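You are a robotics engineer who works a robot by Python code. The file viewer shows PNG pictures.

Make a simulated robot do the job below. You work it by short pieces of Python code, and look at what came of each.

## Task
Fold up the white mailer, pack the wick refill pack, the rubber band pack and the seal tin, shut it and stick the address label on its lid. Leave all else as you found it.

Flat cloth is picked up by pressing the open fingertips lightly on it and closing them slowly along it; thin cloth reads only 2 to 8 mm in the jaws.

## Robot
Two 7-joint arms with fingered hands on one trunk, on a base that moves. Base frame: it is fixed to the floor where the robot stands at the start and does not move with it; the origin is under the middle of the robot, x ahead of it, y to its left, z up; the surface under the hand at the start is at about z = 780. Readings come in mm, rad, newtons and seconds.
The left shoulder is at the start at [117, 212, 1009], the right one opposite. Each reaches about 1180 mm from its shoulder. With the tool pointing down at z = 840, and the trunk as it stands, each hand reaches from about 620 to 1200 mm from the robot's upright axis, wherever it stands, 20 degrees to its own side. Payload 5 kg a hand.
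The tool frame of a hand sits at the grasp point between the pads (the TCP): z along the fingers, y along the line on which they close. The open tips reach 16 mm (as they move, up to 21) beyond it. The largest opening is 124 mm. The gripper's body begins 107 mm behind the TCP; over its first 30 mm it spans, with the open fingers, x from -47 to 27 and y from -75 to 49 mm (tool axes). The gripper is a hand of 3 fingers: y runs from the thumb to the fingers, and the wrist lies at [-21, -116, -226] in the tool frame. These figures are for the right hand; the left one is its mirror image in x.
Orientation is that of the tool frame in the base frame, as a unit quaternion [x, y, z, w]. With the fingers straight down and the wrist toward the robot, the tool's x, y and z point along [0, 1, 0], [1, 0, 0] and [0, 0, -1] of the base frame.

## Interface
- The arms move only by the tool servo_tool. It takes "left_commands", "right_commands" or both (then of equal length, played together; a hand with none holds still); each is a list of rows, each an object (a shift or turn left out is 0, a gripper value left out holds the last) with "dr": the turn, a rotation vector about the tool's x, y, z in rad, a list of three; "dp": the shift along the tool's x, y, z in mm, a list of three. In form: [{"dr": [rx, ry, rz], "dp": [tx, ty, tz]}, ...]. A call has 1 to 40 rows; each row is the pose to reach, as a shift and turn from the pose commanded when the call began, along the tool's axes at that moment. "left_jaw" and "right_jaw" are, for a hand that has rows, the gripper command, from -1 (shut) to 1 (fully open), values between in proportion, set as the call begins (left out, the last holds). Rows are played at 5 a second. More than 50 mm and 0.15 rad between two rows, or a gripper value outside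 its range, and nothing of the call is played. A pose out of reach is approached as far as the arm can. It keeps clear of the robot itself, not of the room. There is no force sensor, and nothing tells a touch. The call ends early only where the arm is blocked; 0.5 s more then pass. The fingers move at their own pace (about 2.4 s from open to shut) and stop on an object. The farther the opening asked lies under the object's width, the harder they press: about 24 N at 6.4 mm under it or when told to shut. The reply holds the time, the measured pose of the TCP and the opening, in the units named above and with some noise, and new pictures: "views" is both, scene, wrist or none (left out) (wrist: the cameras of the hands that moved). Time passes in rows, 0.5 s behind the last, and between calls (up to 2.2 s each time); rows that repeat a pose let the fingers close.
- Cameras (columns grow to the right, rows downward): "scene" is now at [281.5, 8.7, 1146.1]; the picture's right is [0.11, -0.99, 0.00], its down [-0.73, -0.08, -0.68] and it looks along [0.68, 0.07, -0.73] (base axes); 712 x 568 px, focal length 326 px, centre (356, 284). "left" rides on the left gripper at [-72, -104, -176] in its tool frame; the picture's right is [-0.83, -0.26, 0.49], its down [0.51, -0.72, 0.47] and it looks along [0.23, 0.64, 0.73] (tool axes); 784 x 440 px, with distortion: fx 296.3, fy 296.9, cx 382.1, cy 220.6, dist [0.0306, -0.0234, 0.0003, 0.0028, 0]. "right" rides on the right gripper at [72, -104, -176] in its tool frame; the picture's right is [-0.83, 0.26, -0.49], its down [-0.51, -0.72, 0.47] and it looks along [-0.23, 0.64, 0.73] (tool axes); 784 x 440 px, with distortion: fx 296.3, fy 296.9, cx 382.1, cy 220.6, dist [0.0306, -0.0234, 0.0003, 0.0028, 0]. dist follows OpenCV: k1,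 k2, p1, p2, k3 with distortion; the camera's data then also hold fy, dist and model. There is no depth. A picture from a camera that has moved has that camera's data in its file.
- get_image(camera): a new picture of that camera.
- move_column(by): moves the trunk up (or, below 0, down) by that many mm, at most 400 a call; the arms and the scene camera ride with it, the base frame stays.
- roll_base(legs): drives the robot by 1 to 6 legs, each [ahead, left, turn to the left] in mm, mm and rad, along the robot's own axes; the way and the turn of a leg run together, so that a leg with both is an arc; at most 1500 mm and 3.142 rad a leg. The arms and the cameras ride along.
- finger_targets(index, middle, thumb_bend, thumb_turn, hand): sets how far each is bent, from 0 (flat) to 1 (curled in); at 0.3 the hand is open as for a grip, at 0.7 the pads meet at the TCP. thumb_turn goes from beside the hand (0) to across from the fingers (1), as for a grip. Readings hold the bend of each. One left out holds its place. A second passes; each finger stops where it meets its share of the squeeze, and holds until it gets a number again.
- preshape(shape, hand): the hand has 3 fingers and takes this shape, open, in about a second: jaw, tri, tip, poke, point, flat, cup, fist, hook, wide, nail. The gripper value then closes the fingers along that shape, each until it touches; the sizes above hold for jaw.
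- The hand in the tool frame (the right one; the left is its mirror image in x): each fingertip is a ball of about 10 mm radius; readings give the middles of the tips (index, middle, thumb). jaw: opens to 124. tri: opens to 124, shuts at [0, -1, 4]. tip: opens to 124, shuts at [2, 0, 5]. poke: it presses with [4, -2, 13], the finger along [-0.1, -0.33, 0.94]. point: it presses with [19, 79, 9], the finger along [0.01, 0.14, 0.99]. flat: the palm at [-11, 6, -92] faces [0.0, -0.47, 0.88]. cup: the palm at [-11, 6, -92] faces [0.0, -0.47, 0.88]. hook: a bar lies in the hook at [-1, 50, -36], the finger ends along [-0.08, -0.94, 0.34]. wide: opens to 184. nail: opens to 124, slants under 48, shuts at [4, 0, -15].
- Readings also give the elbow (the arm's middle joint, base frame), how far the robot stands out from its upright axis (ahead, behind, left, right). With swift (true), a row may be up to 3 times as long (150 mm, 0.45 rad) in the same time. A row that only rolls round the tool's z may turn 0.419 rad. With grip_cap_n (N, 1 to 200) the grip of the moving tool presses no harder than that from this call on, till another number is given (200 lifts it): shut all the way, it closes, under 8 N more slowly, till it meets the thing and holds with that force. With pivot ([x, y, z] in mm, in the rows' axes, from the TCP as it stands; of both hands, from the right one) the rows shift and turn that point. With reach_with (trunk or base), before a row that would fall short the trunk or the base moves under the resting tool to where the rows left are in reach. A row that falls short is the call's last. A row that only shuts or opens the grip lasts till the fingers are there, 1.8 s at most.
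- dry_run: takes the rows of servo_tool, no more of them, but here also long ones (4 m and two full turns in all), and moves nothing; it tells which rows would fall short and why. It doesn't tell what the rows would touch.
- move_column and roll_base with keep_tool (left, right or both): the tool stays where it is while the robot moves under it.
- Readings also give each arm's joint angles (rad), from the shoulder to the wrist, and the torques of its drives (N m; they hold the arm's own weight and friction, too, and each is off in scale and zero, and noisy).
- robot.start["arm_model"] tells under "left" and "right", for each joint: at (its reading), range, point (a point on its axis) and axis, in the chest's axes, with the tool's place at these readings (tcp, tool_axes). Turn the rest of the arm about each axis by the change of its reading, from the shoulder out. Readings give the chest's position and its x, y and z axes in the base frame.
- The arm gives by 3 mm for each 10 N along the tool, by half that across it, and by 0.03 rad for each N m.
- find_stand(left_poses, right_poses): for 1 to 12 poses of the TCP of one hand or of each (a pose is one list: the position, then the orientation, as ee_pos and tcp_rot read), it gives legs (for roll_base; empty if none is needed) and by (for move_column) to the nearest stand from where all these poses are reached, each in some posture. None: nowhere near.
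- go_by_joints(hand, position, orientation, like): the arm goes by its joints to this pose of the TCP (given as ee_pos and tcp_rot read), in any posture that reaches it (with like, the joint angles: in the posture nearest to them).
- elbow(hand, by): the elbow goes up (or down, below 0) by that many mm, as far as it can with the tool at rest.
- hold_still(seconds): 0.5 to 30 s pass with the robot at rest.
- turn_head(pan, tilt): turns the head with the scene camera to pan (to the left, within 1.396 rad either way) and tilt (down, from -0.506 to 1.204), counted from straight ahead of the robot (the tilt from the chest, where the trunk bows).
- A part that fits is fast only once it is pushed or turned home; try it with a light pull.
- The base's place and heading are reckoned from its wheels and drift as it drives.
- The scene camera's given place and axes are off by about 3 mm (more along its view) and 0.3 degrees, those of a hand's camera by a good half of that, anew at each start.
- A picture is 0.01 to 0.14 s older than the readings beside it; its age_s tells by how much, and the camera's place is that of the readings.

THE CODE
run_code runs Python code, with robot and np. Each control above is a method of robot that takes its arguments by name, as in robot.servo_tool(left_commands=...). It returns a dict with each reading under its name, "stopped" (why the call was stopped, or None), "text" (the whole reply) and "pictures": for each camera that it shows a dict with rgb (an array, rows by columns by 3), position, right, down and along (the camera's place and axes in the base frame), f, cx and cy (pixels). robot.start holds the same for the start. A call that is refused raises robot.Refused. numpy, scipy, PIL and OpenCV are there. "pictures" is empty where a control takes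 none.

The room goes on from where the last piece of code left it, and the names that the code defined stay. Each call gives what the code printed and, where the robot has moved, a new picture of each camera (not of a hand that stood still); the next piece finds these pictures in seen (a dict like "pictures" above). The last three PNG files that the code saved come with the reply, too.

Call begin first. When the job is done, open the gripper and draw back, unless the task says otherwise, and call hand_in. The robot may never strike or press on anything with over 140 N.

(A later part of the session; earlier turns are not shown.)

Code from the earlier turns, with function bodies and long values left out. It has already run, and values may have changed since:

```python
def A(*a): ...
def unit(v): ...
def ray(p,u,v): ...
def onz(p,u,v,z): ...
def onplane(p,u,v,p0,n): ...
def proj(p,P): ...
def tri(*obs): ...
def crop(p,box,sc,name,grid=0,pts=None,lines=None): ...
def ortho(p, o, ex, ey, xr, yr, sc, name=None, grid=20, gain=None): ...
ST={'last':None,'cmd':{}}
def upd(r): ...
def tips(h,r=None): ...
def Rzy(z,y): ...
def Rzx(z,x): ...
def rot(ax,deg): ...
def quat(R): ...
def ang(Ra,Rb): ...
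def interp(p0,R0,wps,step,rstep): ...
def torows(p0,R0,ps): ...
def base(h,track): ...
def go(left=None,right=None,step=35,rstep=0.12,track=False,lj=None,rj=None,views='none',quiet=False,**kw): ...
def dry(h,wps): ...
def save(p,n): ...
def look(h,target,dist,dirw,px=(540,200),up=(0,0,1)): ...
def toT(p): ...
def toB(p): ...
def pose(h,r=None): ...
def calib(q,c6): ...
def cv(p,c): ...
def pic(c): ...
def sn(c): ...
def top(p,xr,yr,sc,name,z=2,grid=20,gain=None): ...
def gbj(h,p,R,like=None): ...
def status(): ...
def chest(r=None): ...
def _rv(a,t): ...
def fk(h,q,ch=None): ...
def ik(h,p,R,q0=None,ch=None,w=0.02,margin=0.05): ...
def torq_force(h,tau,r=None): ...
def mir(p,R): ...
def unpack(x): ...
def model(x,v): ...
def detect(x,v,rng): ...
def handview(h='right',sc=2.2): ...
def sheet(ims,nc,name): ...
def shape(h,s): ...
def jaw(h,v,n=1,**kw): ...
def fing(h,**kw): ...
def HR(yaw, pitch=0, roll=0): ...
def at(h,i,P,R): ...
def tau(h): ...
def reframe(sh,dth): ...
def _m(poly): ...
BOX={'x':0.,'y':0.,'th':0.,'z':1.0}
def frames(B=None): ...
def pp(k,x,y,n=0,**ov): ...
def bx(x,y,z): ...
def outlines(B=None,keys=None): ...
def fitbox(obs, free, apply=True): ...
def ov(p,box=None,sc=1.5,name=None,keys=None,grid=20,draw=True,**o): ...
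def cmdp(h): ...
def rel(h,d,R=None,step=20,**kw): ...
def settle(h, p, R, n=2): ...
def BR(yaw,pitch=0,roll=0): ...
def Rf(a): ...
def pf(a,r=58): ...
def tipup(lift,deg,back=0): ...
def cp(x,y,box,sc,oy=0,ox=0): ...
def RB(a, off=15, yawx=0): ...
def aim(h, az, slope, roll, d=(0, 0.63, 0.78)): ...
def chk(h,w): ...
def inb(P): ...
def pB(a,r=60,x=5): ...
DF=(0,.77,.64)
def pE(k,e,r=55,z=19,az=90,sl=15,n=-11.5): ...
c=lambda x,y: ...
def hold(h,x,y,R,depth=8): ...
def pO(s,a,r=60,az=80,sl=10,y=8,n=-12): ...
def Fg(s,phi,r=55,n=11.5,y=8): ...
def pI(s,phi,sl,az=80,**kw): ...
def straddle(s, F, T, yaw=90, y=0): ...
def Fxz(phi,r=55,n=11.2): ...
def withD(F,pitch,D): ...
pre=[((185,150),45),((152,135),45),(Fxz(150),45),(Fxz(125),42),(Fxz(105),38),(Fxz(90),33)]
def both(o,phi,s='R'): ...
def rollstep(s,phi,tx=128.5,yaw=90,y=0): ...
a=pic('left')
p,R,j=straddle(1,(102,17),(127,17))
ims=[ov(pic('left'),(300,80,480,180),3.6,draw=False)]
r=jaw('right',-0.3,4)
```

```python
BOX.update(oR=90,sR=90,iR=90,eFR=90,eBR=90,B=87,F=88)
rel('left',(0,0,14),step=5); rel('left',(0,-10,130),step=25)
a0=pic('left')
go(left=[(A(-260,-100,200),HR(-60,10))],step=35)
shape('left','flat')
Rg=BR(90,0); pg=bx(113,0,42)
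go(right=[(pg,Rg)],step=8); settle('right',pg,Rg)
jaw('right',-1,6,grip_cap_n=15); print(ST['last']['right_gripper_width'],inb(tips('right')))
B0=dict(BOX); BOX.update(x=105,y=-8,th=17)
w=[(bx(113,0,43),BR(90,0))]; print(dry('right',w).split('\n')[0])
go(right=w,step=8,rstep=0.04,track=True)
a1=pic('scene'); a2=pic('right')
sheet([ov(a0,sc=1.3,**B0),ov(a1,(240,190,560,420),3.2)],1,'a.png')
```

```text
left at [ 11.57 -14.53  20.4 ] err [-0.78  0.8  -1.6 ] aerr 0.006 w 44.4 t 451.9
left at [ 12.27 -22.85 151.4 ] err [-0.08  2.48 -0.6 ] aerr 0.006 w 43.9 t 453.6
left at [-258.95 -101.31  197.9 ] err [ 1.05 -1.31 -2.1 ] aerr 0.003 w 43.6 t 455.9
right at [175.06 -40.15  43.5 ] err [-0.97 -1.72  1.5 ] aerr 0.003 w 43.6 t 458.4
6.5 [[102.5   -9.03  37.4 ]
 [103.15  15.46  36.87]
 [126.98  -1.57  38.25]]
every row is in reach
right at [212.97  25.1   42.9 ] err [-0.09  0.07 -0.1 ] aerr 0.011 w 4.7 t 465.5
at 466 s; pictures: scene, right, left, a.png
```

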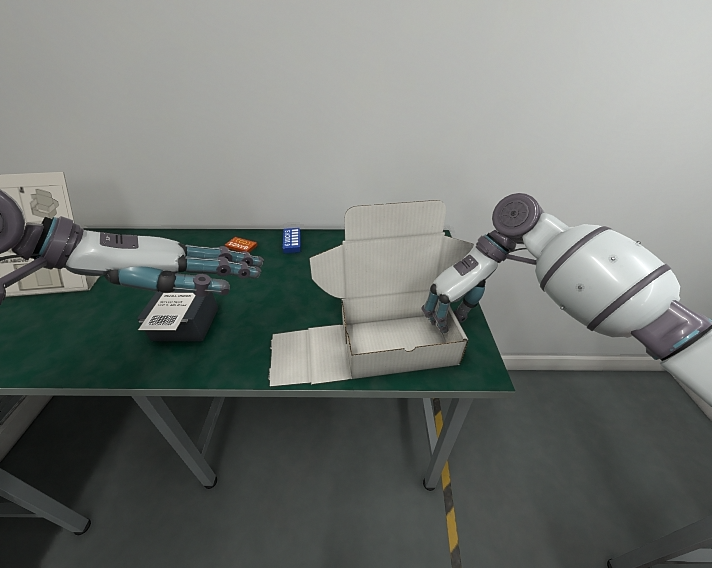

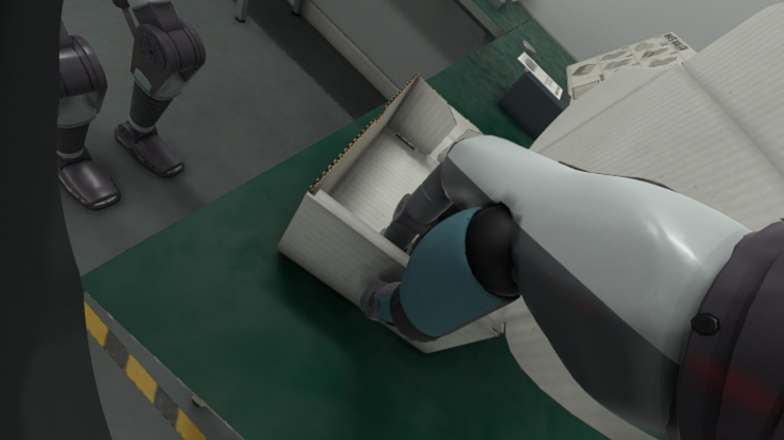

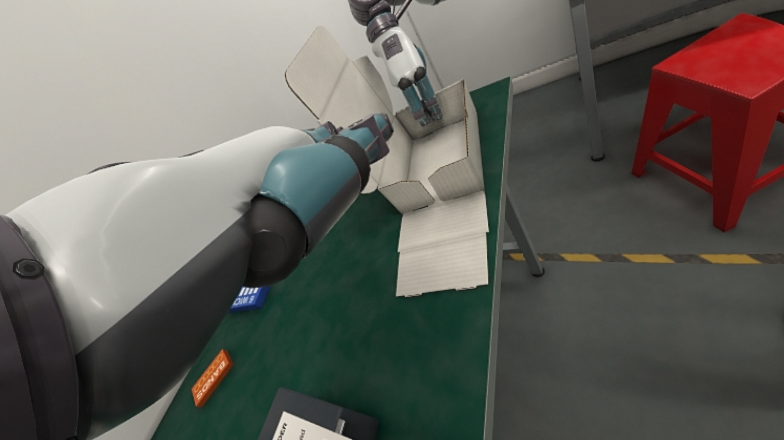

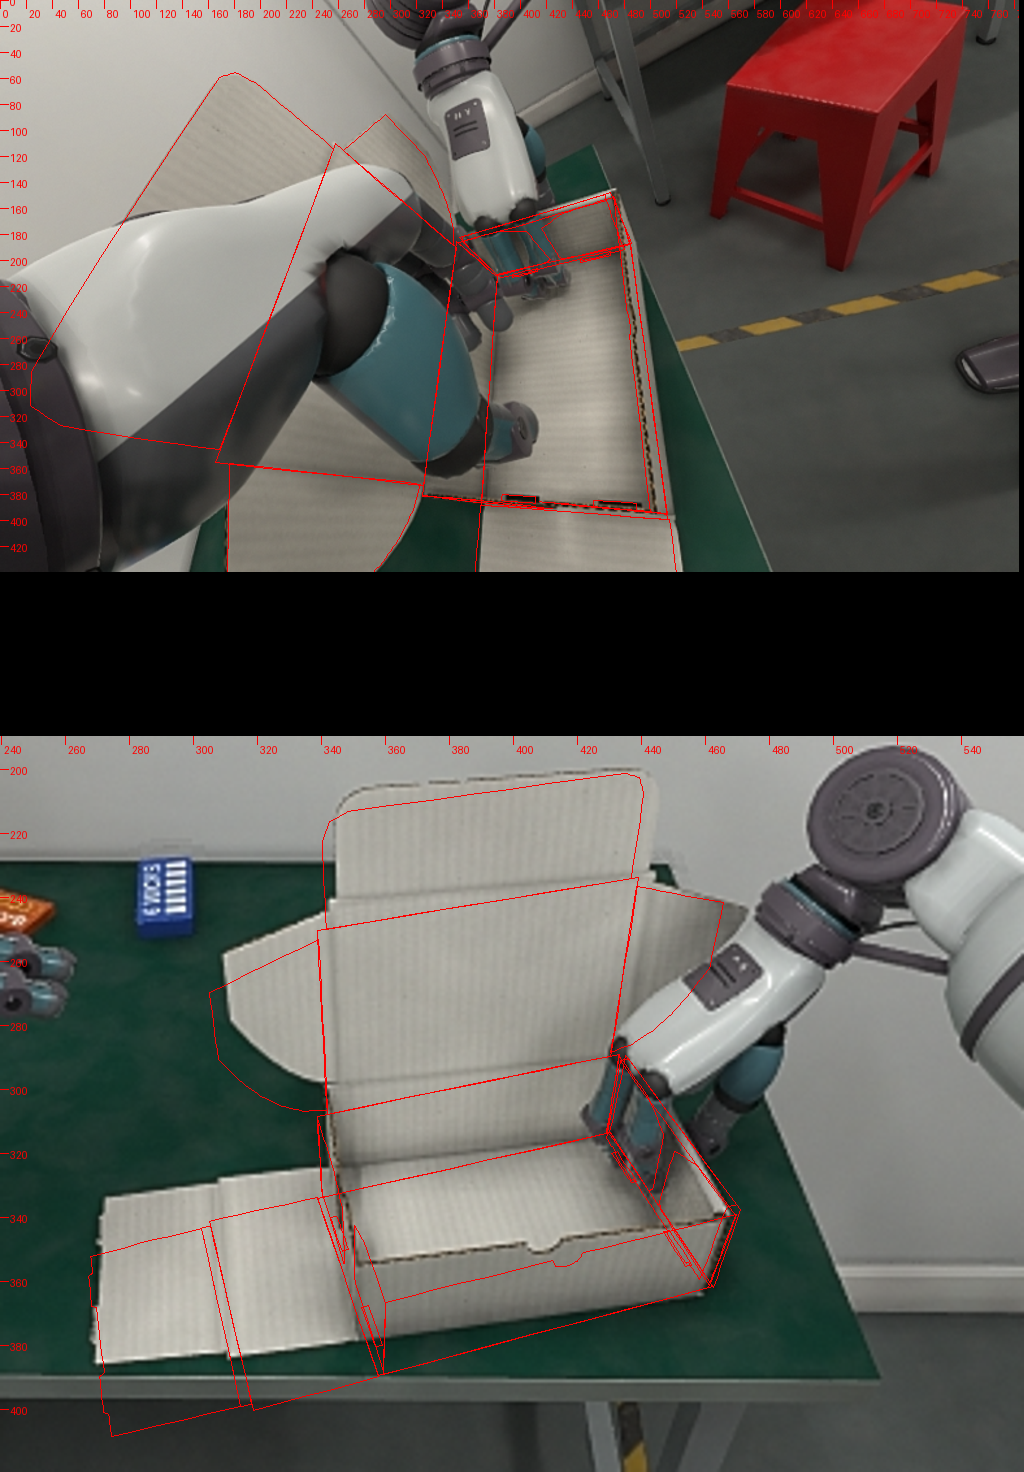

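```python
rel('right',(0,-42,0),step=6)
jaw('right',-0.35,4,grip_cap_n=200)
a1=pic('scene'); a2=pic('left')
BOX.update(x=102,y=-35,th=9)
sheet([ov(a1,(240,190,560,430),3.2),ov(a2,(280,0,600,360),2.2)],1,'a.png')
```

```text
right at [212.44 -18.53  43.8 ] err [-0.62 -1.57  0.8 ] aerr 0.010 w 6.8 t 467.4
at 470 s; pictures: scene, right, a.png
```

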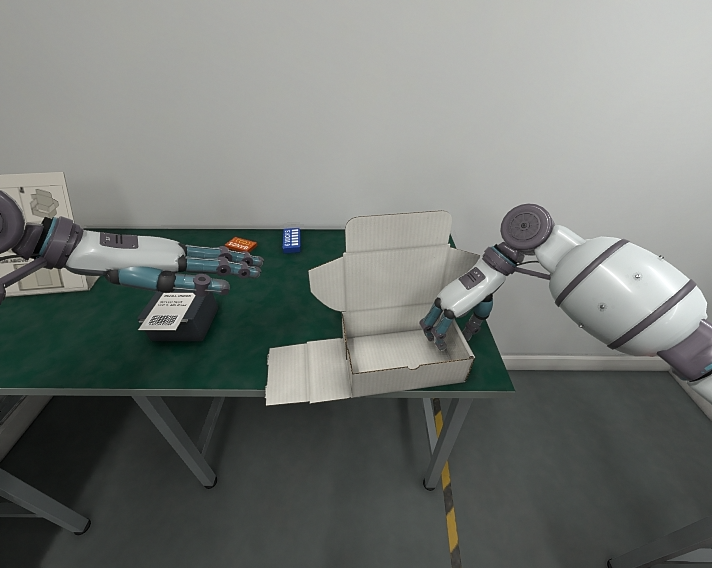

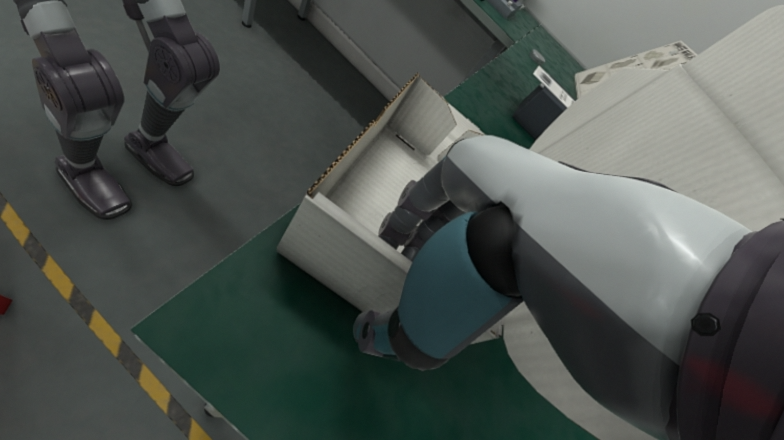

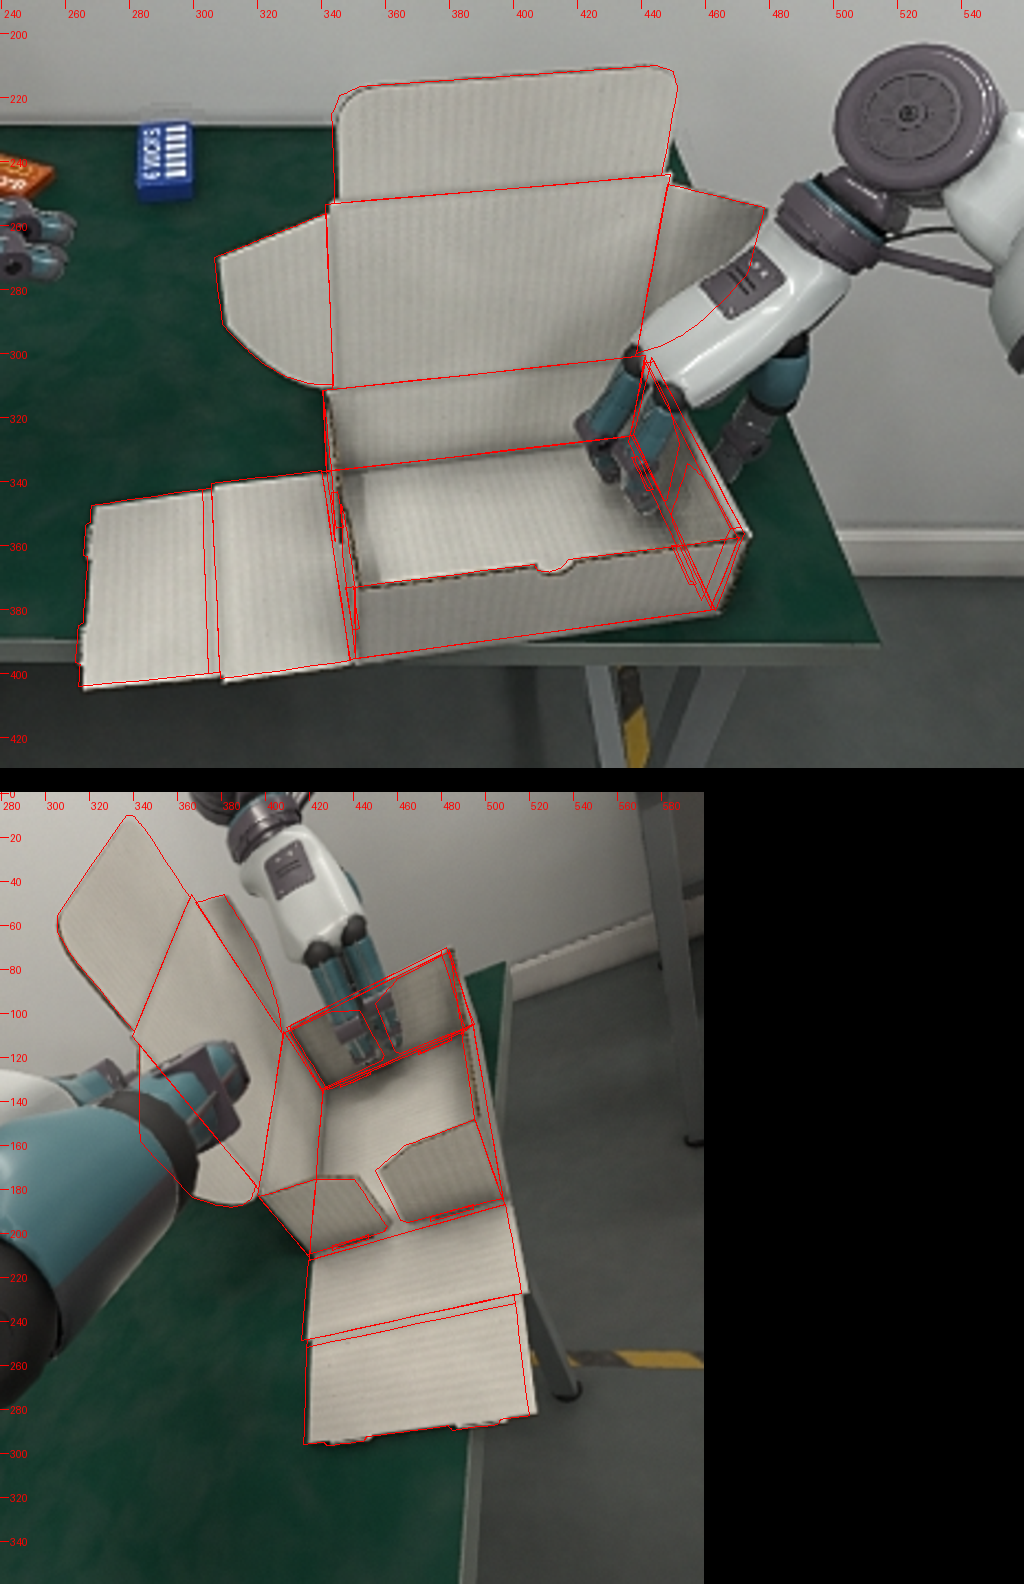

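```python
BOX.update(x=103,y=-35.5,th=9)
rel('right',(0,0,75),step=15)
RR=BR(68,-1.5)
go(right=[(bx(45,-8,120),RR)],rj=-0.3,step=20)
hold('right',45,-8,RR)
Rq=aim('left',-62,8,0,d=DF); Rq2=aim('left',-72,10,0,d=DF)
w=[at('left',1,A(-170,-175,110),aim('left',-65,18,0,d=DF)),at('left',1,A(-165,-185,20),Rq),at('left',1,A(-160,-180,-26),Rq)]
w1=[at('left',1,A(-143,-132,-26),Rq),at('left',1,A(-143,-132,17),Rq)]
w2=[at('left',1,bx(-240,-40,24),Rq),at('left',1,bx(-195,-5,22),Rq2)]+[pO(-1,a) for a in(33,45,60)]
print(dry('left',w+w1+w2).split('\n')[0]); chk('left',w+w1+w2[:2]+w2[-1:])
```

```text
right at [212.59 -18.9  118.  ] err [-0.48 -1.94  0.  ] aerr 0.008 w 40.4 t 470.9
right at [149.45 -34.34 120.  ] err [0.75 2.02 0.  ] aerr 0.008 w 43.9 t 472.5
right at [146.08 -36.42  15.9 ] err [-2.62 -0.06  7.9 ] aerr 0.019 w 43.2 t 476.5
[10.25 10.61 13.45] [19.78 14.02  5.47  4.99 -0.91 -0.68  0.  ]
every row is in reach
[ 1.48  1.66 -1.58  2.36  2.16 -0.17 -1.11] e 0.1 0.0 elb [-683. -631.  418.] wr [-425. -340.  206.] cam [-349. -401.  164.] tips [[-164.0, -208.0, 111.0], [-170.0, -175.0, 110.0], [-192.0, -269.0, 118.0]]
[ 1.47  1.48 -1.91  2.19  1.02  0.32 -0.15] e 0.1 0.0 elb [-677. -572.  361.] wr [-421. -370.   62.] cam [-336. -423.   26.] tips [[-157.0, -218.0, 19.0], [-165.0, -185.0, 20.0], [-182.0, -280.0, 16.0]]
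[ 1.41  1.4  -1.91  2.1   1.08  0.38 -0.23] e 0.0 0.0 elb [-669. -544.  333.] wr [-416. -365.   16.] cam [-331. -418.  -20.] tips [[-152.0, -213.0, -27.0], [-160.0, -180.0, -26.0], [-177.0, -275.0, -30.0]]
[ 1.45  1.32 -1.88  2.04  1.12  0.33 -0.2 ] e 0.0 0.0 elb [-659. -513.  316.] wr [-399. -317.   16.] cam [-314. -370.  -20.] tips [[-135.0, -165.0, -27.0], [-143.0, -132.0, -26.0], [-160.0, -227.0, -30.0]]
[ 1.5   1.38 -1.86  2.13  1.11  0.27 -0.17] e 0.0 0.0 elb [-667. -531.  339.] wr [-399. -317.   59.] cam [-314. -370.   23.] tips [[-135.0, -165.0, 16.0], [-143.0, -132.0, 17.0], [-160.0, -227.0, 13.0]]
[ 1.5   1.35 -1.81  2.12  1.19  0.23 -0.22] e 0.0 0.0 elb [-663. -517.  330.] wr [-384. -298.   66.] cam [-299. -350.   30.] tips [[-120.0, -146.0, 23.0], [-128.0, -113.0, 24.0], [-145.0, -208.0, 20.0]]
[ 1.99  1.16 -2.28  1.98  0.82  0.3   0.26] e 0.0 0.0 elb [-631. -413.  370.] wr [-371. -208.   75.] cam [-298. -275.   38.] tips [[-87.0, -105.0, 21.0], [-89.0, -71.0, 22.0], [-122.0, -162.0, 20.0]]
[ 2.18  1.   -2.44  1.91  0.7   0.41  0.46] e 0.0 0.0 elb [-595. -348.  412.] wr [-352. -149.  100.] cam [-289. -225.   63.] tips [[-56.0, -86.0, 46.0], [-53.0, -52.0, 47.0], [-99.0, -137.0, 45.0]]
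every row is in reach
at 477 s; pictures: scene, right
```

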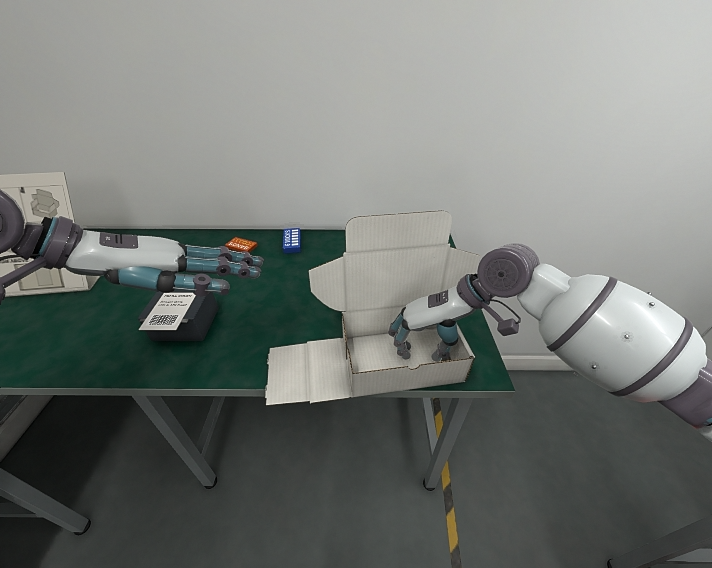

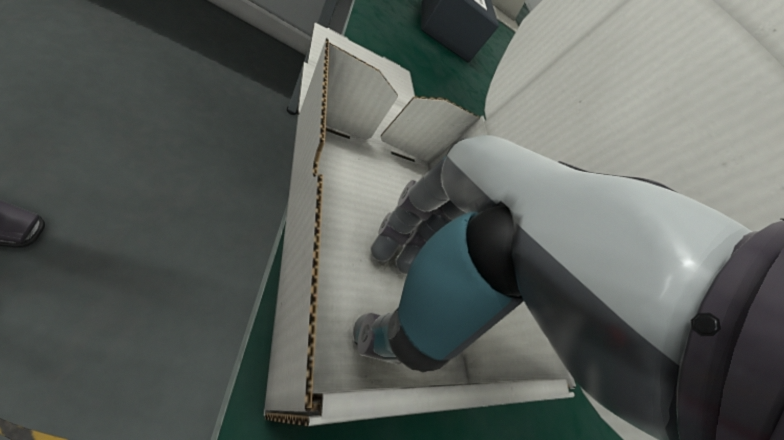

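```python
go(left=w,step=22); settle('left',*w[-1])
go(left=w1,step=7,track=True)
a0=pic('scene')
go(left=w2,step=7,track=True)
a1=pic('scene'); a2=pic('right')
sheet([ov(a0,(200,290,460,440),3.4,oL=10),ov(a1,(200,250,460,440),3.4,oL=60),ov(a2,(250,0,550,220),2.6,oL=60)],1,'a.png')
```

```text
left at [-229.09 -250.66 -112.2 ] err [0.53 0.83 3.01] aerr 0.005 w 0.0 t 483.1
left at [-211.02 -204.63  -72.1 ] err [ 1.6  -1.13  0.11] aerr 0.007 w 0.0 t 487.7
left at [-143.7   -99.18  -39.4 ] err [ 0.51  0.4  -0.65] aerr 0.003 w 0.0 t 492.8
at 493 s; pictures: scene, left, a.png
```

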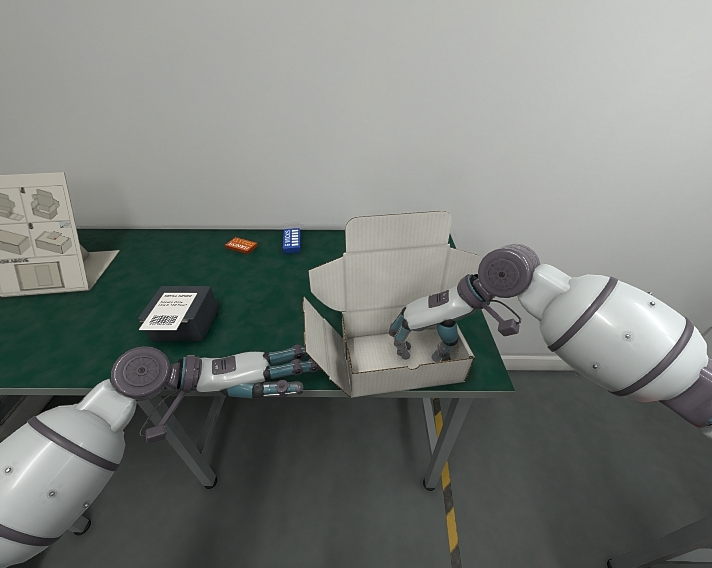

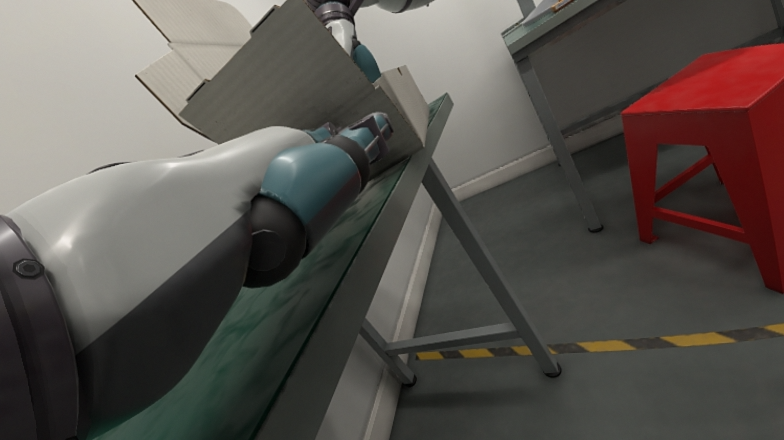

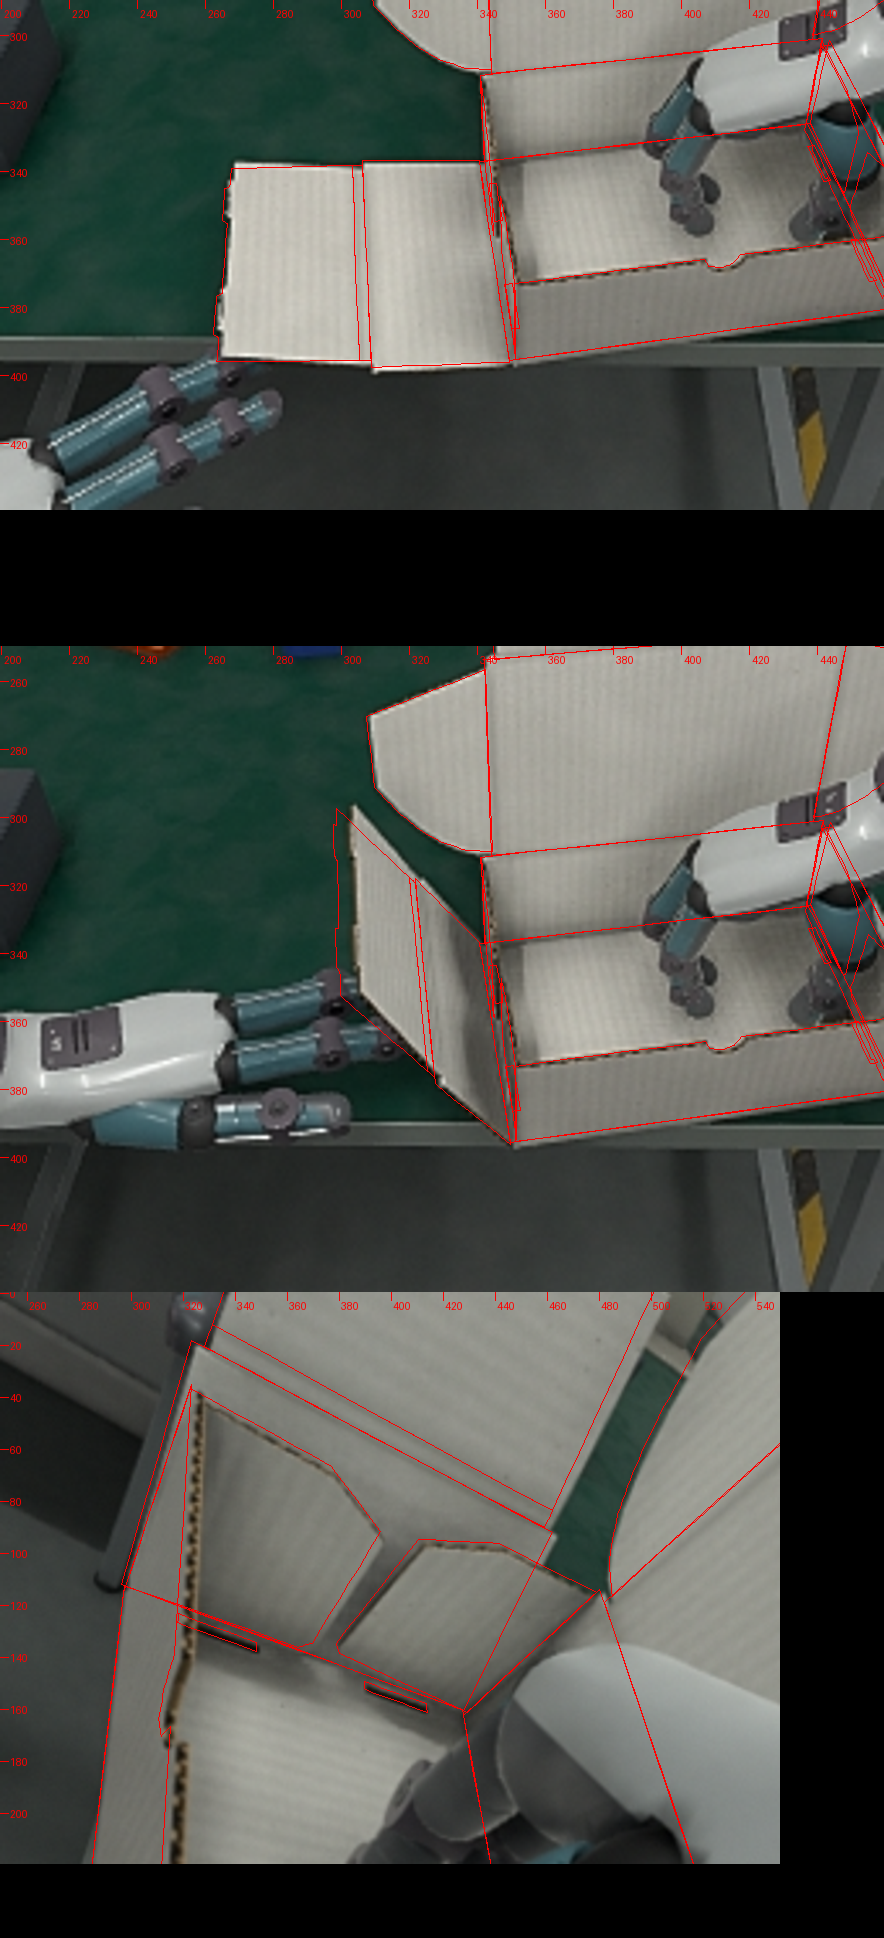

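```python
go(left=[pO(-1,a) for a in(75,89)],step=6,track=True)
w=[at('left',1,bx(-135,8,100),aim('left',-80,12,0,d=DF)),pI(-1,175,15),pI(-1,160,20),pI(-1,140,25),pI(-1,120,32)]
w2=[pI(-1,105,38),pI(-1,90,42)]
print(dry('left',w+w2).split('\n')[0])
go(left=w,step=7,track=True)
a3=pic('right')
go(left=w2,step=6,track=True)
a4=pic('right')
w=[pI(-1,120,35),pI(-1,150,30),at('left',1,bx(-160,8,165),aim('left',-80,28,0,d=DF)),at('left',1,bx(-220,8,185),aim('left',-80,28,0,d=DF))]
go(left=w,step=10,track=True)
shape('left','jaw'); jaw('left',0.1,8); print(ST['last']['left_fingertips'])
a0=pic('scene'); a2=pic('right')
sheet([ov(a3,(250,0,550,200),2.2,oL=90,sL=30,iL=30),ov(a4,(250,0,550,200),2.2,oL=90,sL=45,iL=45),ov(a2,(250,0,550,200),2.2,oL=63,sL=23,iL=23),ov(a0,(280,270,480,410),3.3,oL=63,sL=23,iL=23)],2,'a.png')
W=[straddle(-1,F,withD(F,pt,88))[:2] for F,pt in pre]
status(); chk('left',W)
```

```text
left at [-115.81  -96.57  -23.5 ] err [ 0.79 -0.52 -0.25] aerr 0.006 w 0.0 t 494.5
every row is in reach
left at [-82.12 -95.33  81.  ] err [ 1.62 -1.69 -0.54] aerr 0.006 w 0.0 t 499.2
left at [-72.85 -94.58  75.8 ] err [ 1.48 -1.52 -1.38] aerr 0.008 w 0.0 t 500.3
left at [-226.83 -117.34  133.6 ] err [ 0.96 -1.45 -1.71] aerr 0.007 w 0.0 t 504.7
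[[-9.8, 43.0, 4.4], [15.8, 43.8, 4.2], [-0.5, -43.3, 4.4]]
left [-226.74 -117.31  133.5 ] jaw [0.48, 0.48, 0.48, 1.0] q [0.883, 1.007, -0.26, 2.112, 1.635, -1.241, -0.586] elbow [-603.32 -497.54  180.1 ]
  tips [[-182.9, -112.5, 137.6], [-190.6, -88.1, 138.0], [-265.9, -131.4, 120.7]]
right [148.43 -37.21  16.1 ] jaw [0.56, 0.56, 0.57, 1.0] q [1.279, 0.824, -0.857, 1.854, 1.419, -1.208, -0.581] elbow [ 551.69 -368.06  178.1 ]
  tips [[116.4, -37.3, 10.8], [122.5, -14.2, 11.9], [179.1, -44.5, 12.6]]
[ 0.79  0.6  -0.16  1.88  1.93 -1.18 -1.06] e 0.0 0.0 elb [-470. -486.   41.] wr [-356.  -87.  195.] cam [-299. -172.  169.] tips [[-79.0, -74.0, 150.0], [-83.0, -49.0, 150.0], [-140.0, -74.0, 88.0]]
[ 0.81  0.56 -0.21  1.87  1.88 -1.15 -1.06] e 0.0 0.0 elb [-452. -479.   32.] wr [-324.  -82.  180.] cam [-266. -167.  154.] tips [[-47.0, -69.0, 135.0], [-50.0, -44.0, 135.0], [-107.0, -69.0, 73.0]]
[ 0.85  0.5  -0.29  1.87  1.8  -1.1  -1.  ] e 0.0 0.0 elb [-424. -456.   25.] wr [-269.  -73.  184.] cam [-211. -158.  158.] tips [[8.0, -60.0, 139.0], [4.0, -35.0, 139.0], [-53.0, -61.0, 76.0]]
[ 0.88  0.49 -0.34  1.87  1.72 -1.09 -0.96] e 0.0 0.0 elb [-418. -444.   26.] wr [-245.  -69.  185.] cam [-188. -155.  157.] tips [[30.0, -57.0, 126.0], [26.0, -32.0, 126.0], [-34.0, -58.0, 67.0]]
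[ 0.91  0.49 -0.39  1.87  1.65 -1.09 -0.92] e 0.0 0.0 elb [-418. -434.   31.] wr [-228.  -66.  188.] cam [-173. -152.  157.] tips [[42.0, -55.0, 109.0], [39.0, -30.0, 110.0], [-26.0, -56.0, 55.0]]
[ 0.94  0.5  -0.44  1.88  1.58 -1.11 -0.85] e 0.0 0.0 elb [-421. -423.   39.] wr [-214.  -64.  197.] cam [-163. -151.  162.] tips [[47.0, -54.0, 95.0], [44.0, -29.0, 96.0], [-25.0, -56.0, 47.0]]
every row is in reach
at 509 s; pictures: scene, left, a.png
```

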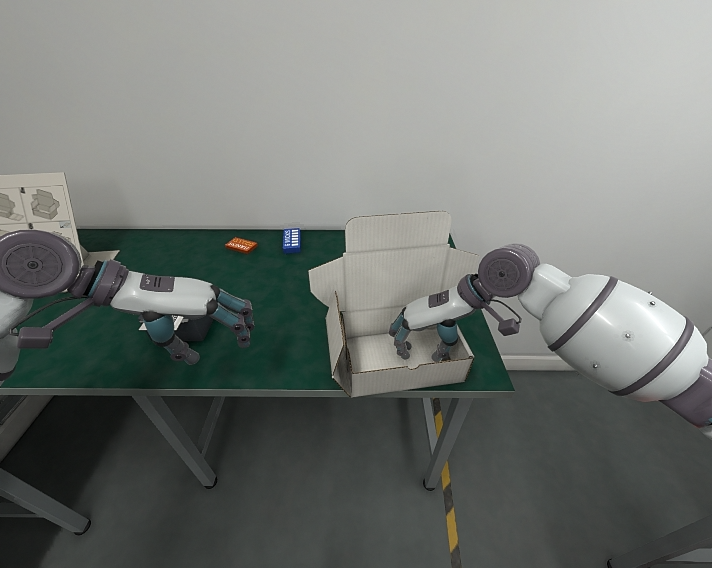

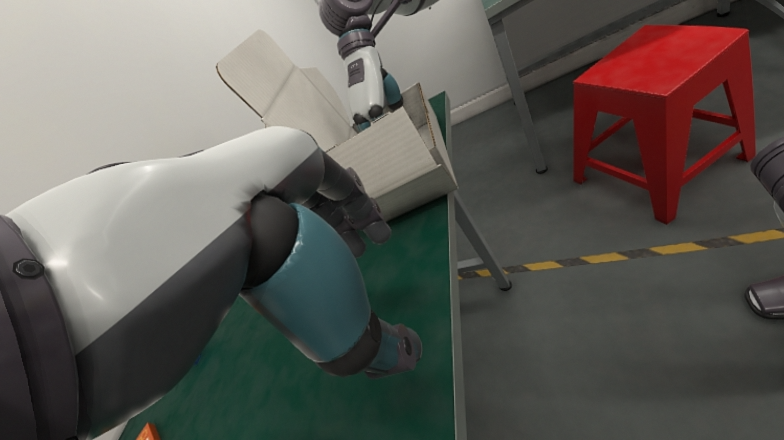

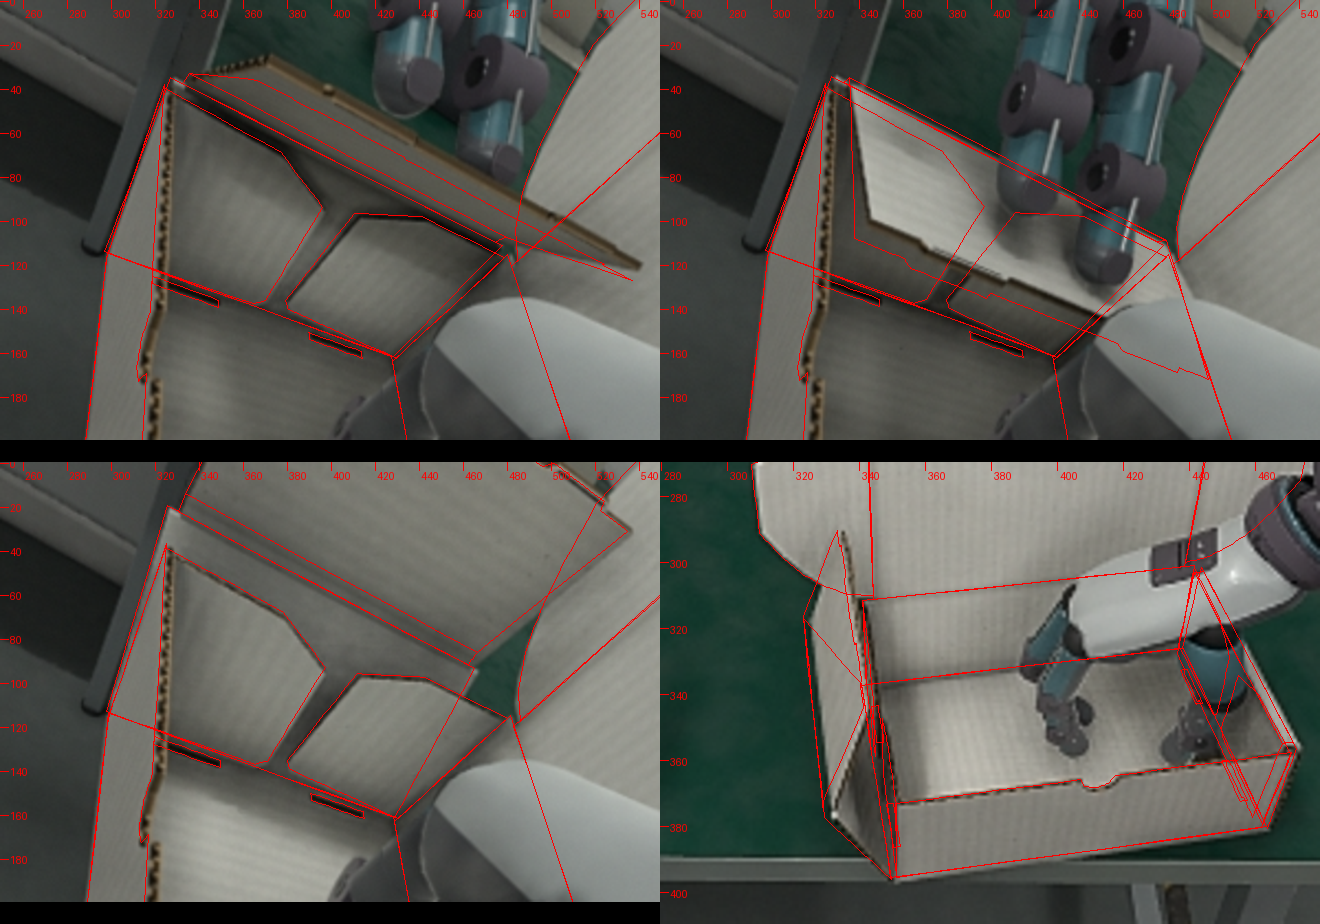

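```python
r=upd(robot.elbow(hand='left',by=130))
go(left=W[:1],step=20); settle('left',*W[0])
go(left=W[1:],step=7,track=True); status()
for phi in(75,62,50,40,30): rollstep(-1,phi,tx=127.5)
p,R,j=straddle(-1,(74,24),(128,24)); go(left=[(p,R)],lj=j,step=4,track=True)
p,R,j=straddle(-1,(78,17),(128,17)); go(left=[(p,R)],lj=j,step=4,track=True); print(inb(tips('left')))
_=both(90,18,'L')
```

```text
left at [-112.42  -68.37  123.8 ] err [1.01 1.42 2.  ] aerr 0.012 w 67.8 t 512.0
left at [  7.4  -50.57  75.8 ] err [-0.89 -0.07  1.12] aerr 0.010 w 68.1 t 519.1
left [  7.4  -50.57  75.8 ] jaw [0.48, 0.48, 0.48, 1.0] q [1.265, 0.812, -0.958, 1.878, 1.929, -0.702, -0.956] elbow [-531.36 -374.14  168.9 ]
  tips [[47.2, -53.4, 95.8], [43.2, -29.2, 97.0], [-27.1, -56.2, 47.4]]
right [146.68 -35.22  15.7 ] jaw [0.56, 0.56, 0.54, 1.0] q [1.278, 0.824, -0.855, 1.854, 1.421, -1.206, -0.583] elbow [ 551.87 -368.52  176.6 ]
  tips [[114.9, -36.8, 9.9], [120.6, -12.3, 11.6], [178.5, -42.7, 12.4]]
75 -0.02 [[-54.0, -6.2, 79.5], [-55.6, 16.6, 79.0], [-129.5, 2.7, 42.3]] [1.01 0.91 0.26]
62 -0.11 [[-61.8, -8.1, 67.2], [-61.0, 16.2, 68.4], [-128.5, 0.8, 44.2]] [0.89 0.99 0.35]
50 -0.23 [[-67.3, -9.1, 57.6], [-66.3, 14.6, 58.9], [-127.4, -1.3, 42.4]] [0.32 0.73 0.32]
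40 -0.33 [[-70.8, -7.9, 48.0], [-71.1, 15.9, 49.5], [-127.2, 0.9, 39.1]] [0.65 0.62 0.28]
30 -0.45 [[-79.0, -7.9, 42.1], [-77.5, 14.7, 43.1], [-128.0, -0.4, 36.3]] [0.95 0.59 0.42]
left at [  1.58 -51.9   28.7 ] err [-1.54 -0.58  0.5 ] aerr 0.009 w 33.3 t 525.6
left at [ -1.09 -51.66  24.6 ] err [-2.23 -0.03  3.4 ] aerr 0.012 w 28.9 t 526.5
[[ -81.9    -7.69   20.89]
 [ -81.05   16.52   20.78]
 [-127.93   -0.19   20.74]]
at 527 s; pictures: scene, right, left, a.png
```

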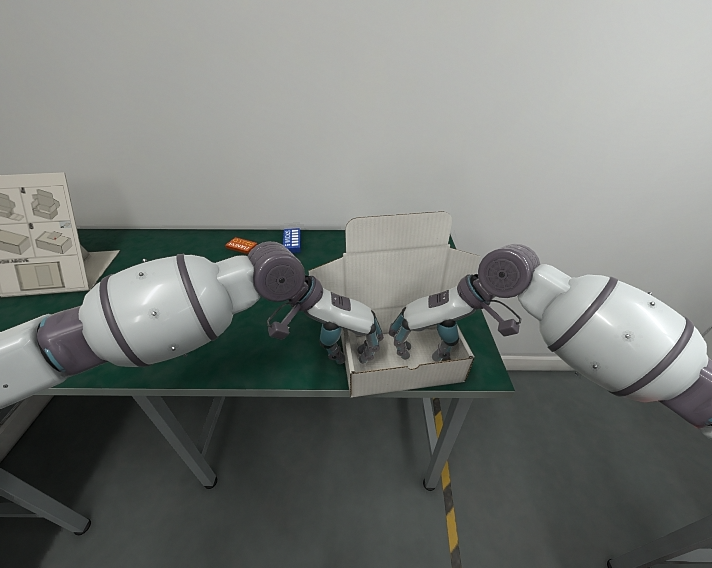

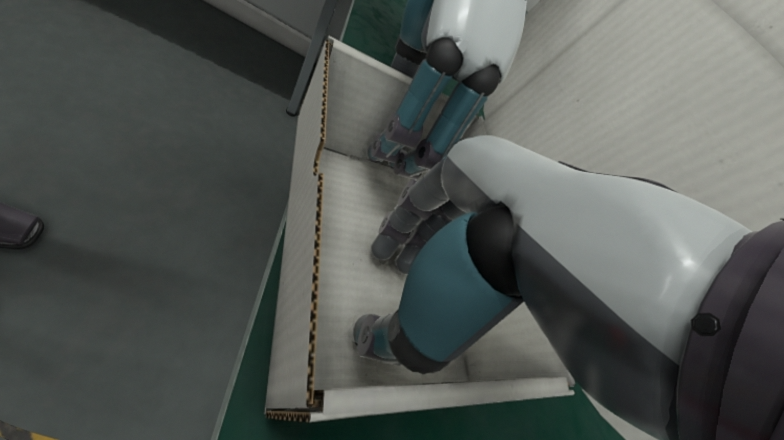

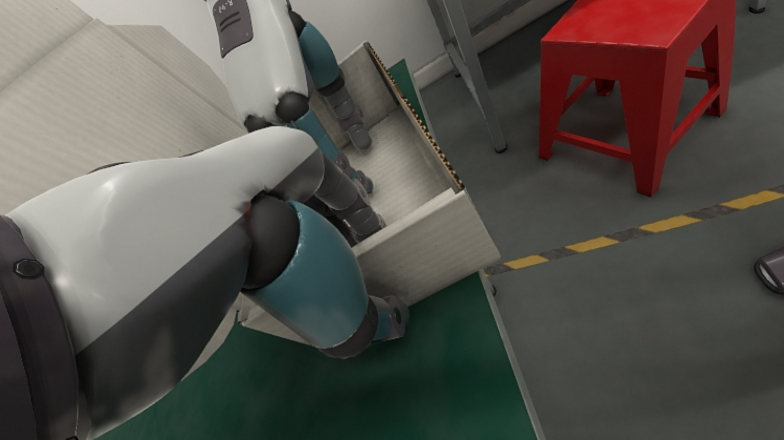

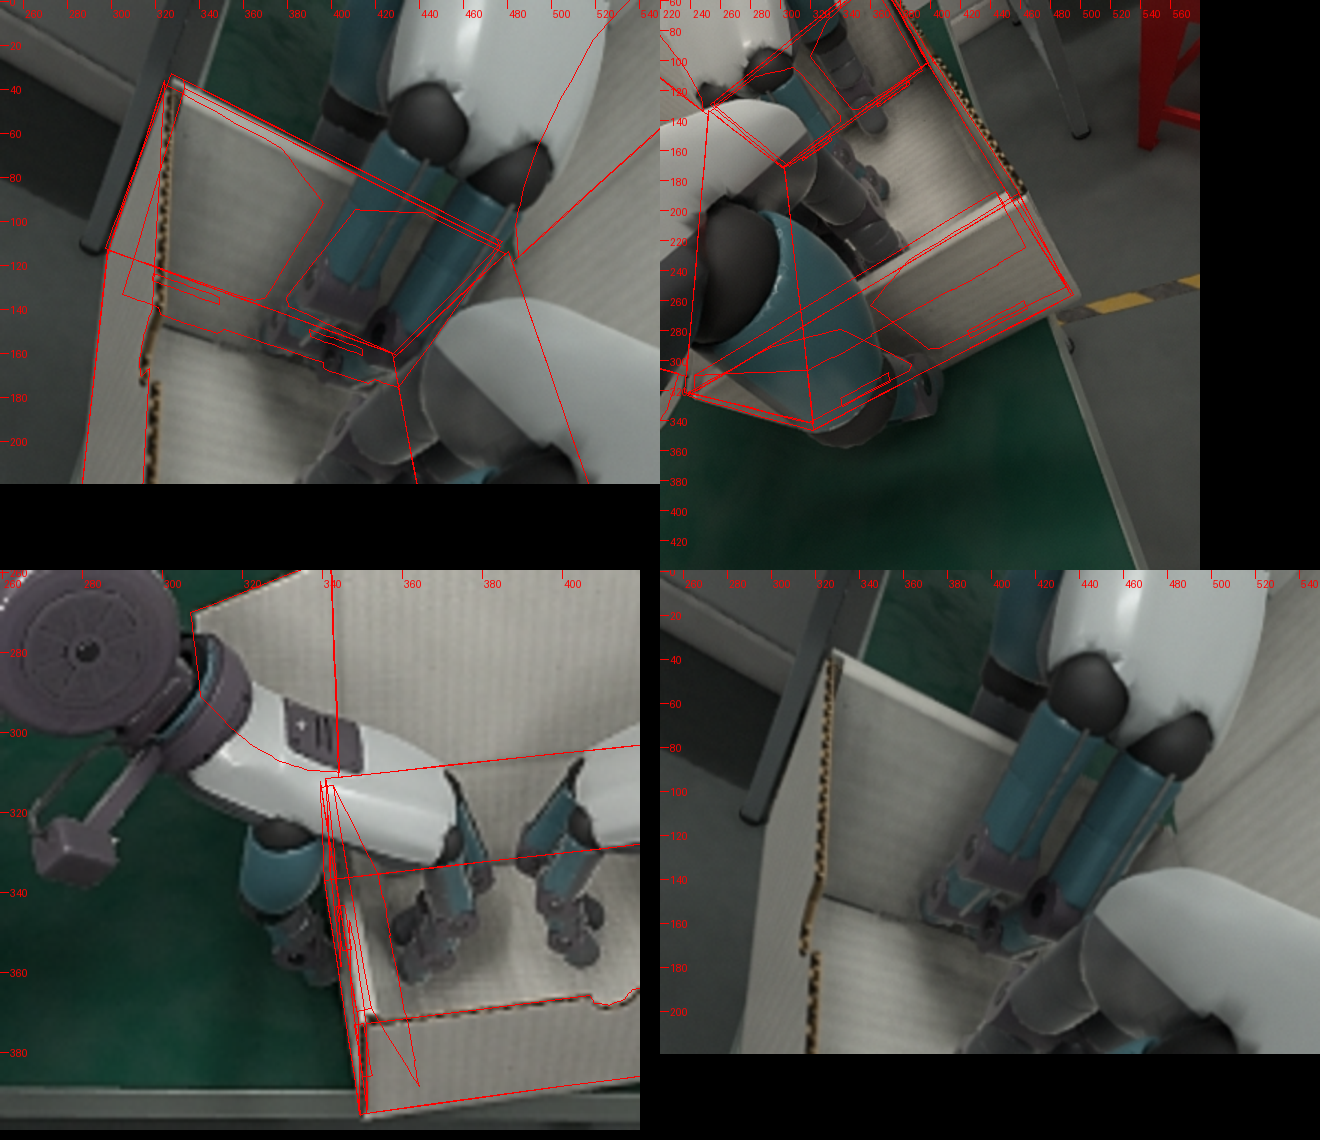

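```python
ims=[]; bb=(300,100,460,190)
for fx in (86,92,98):
    p,R,j=straddle(-1,(fx,16),(126,16)); go(left=[(p,R),(p,R)],lj=j,step=3,track=True,quiet=True); print(fx,inb(tips('left')).round(1).tolist(),tau('left')[4:])
ims.append(ov(pic('right'),bb,4,draw=False))
p,R,j=straddle(-1,(102,16),(126,16)); go(left=[(p,R),(p,R)],lj=-1,step=3,track=True); r=jaw('left',-1,4); print(inb(tips('left')).round(1).tolist(),r['left_gripper_width'])
ims.append(ov(pic('right'),bb,4,draw=False))
r=jaw('left',-0.7,4); r=jaw('left',-0.3,4); print(inb(tips('left')).round(1).tolist(),r['left_gripper_width'])
a=pic('right')
ims.append(ov(a,bb,4,draw=False)); ims.append(ov(a,bb,4,oL=90,sL=90,iL=90,keys=['base','iL']))
sheet(ims,2,'a.png')
```

```text
86 [[-91.7, -6.2, 18.9], [-90.4, 16.5, 19.0], [-127.6, 1.2, 18.2]] [0.92 1.48 0.19]
92 [[-96.6, -6.8, 18.4], [-95.3, 16.7, 19.2], [-126.7, 1.1, 19.7]] [0.57 1.35 0.16]
98 [[-101.0, -6.7, 17.8], [-101.1, 15.7, 19.4], [-124.6, 1.2, 19.1]] [0.63 1.53 0.43]
left at [-10.27 -52.38  20.7 ] err [-0.39  1.    0.51] aerr 0.010 w 12.3 t 530.2
[[-101.1, -6.7, 18.1], [-101.6, 16.0, 18.2], [-125.7, 1.2, 18.0]] 12.2
[[-83.1, -9.2, 18.2], [-83.1, 14.9, 18.7], [-146.2, -0.2, 15.1]] 41.3
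at 535 s; pictures: scene, left, a.png
```

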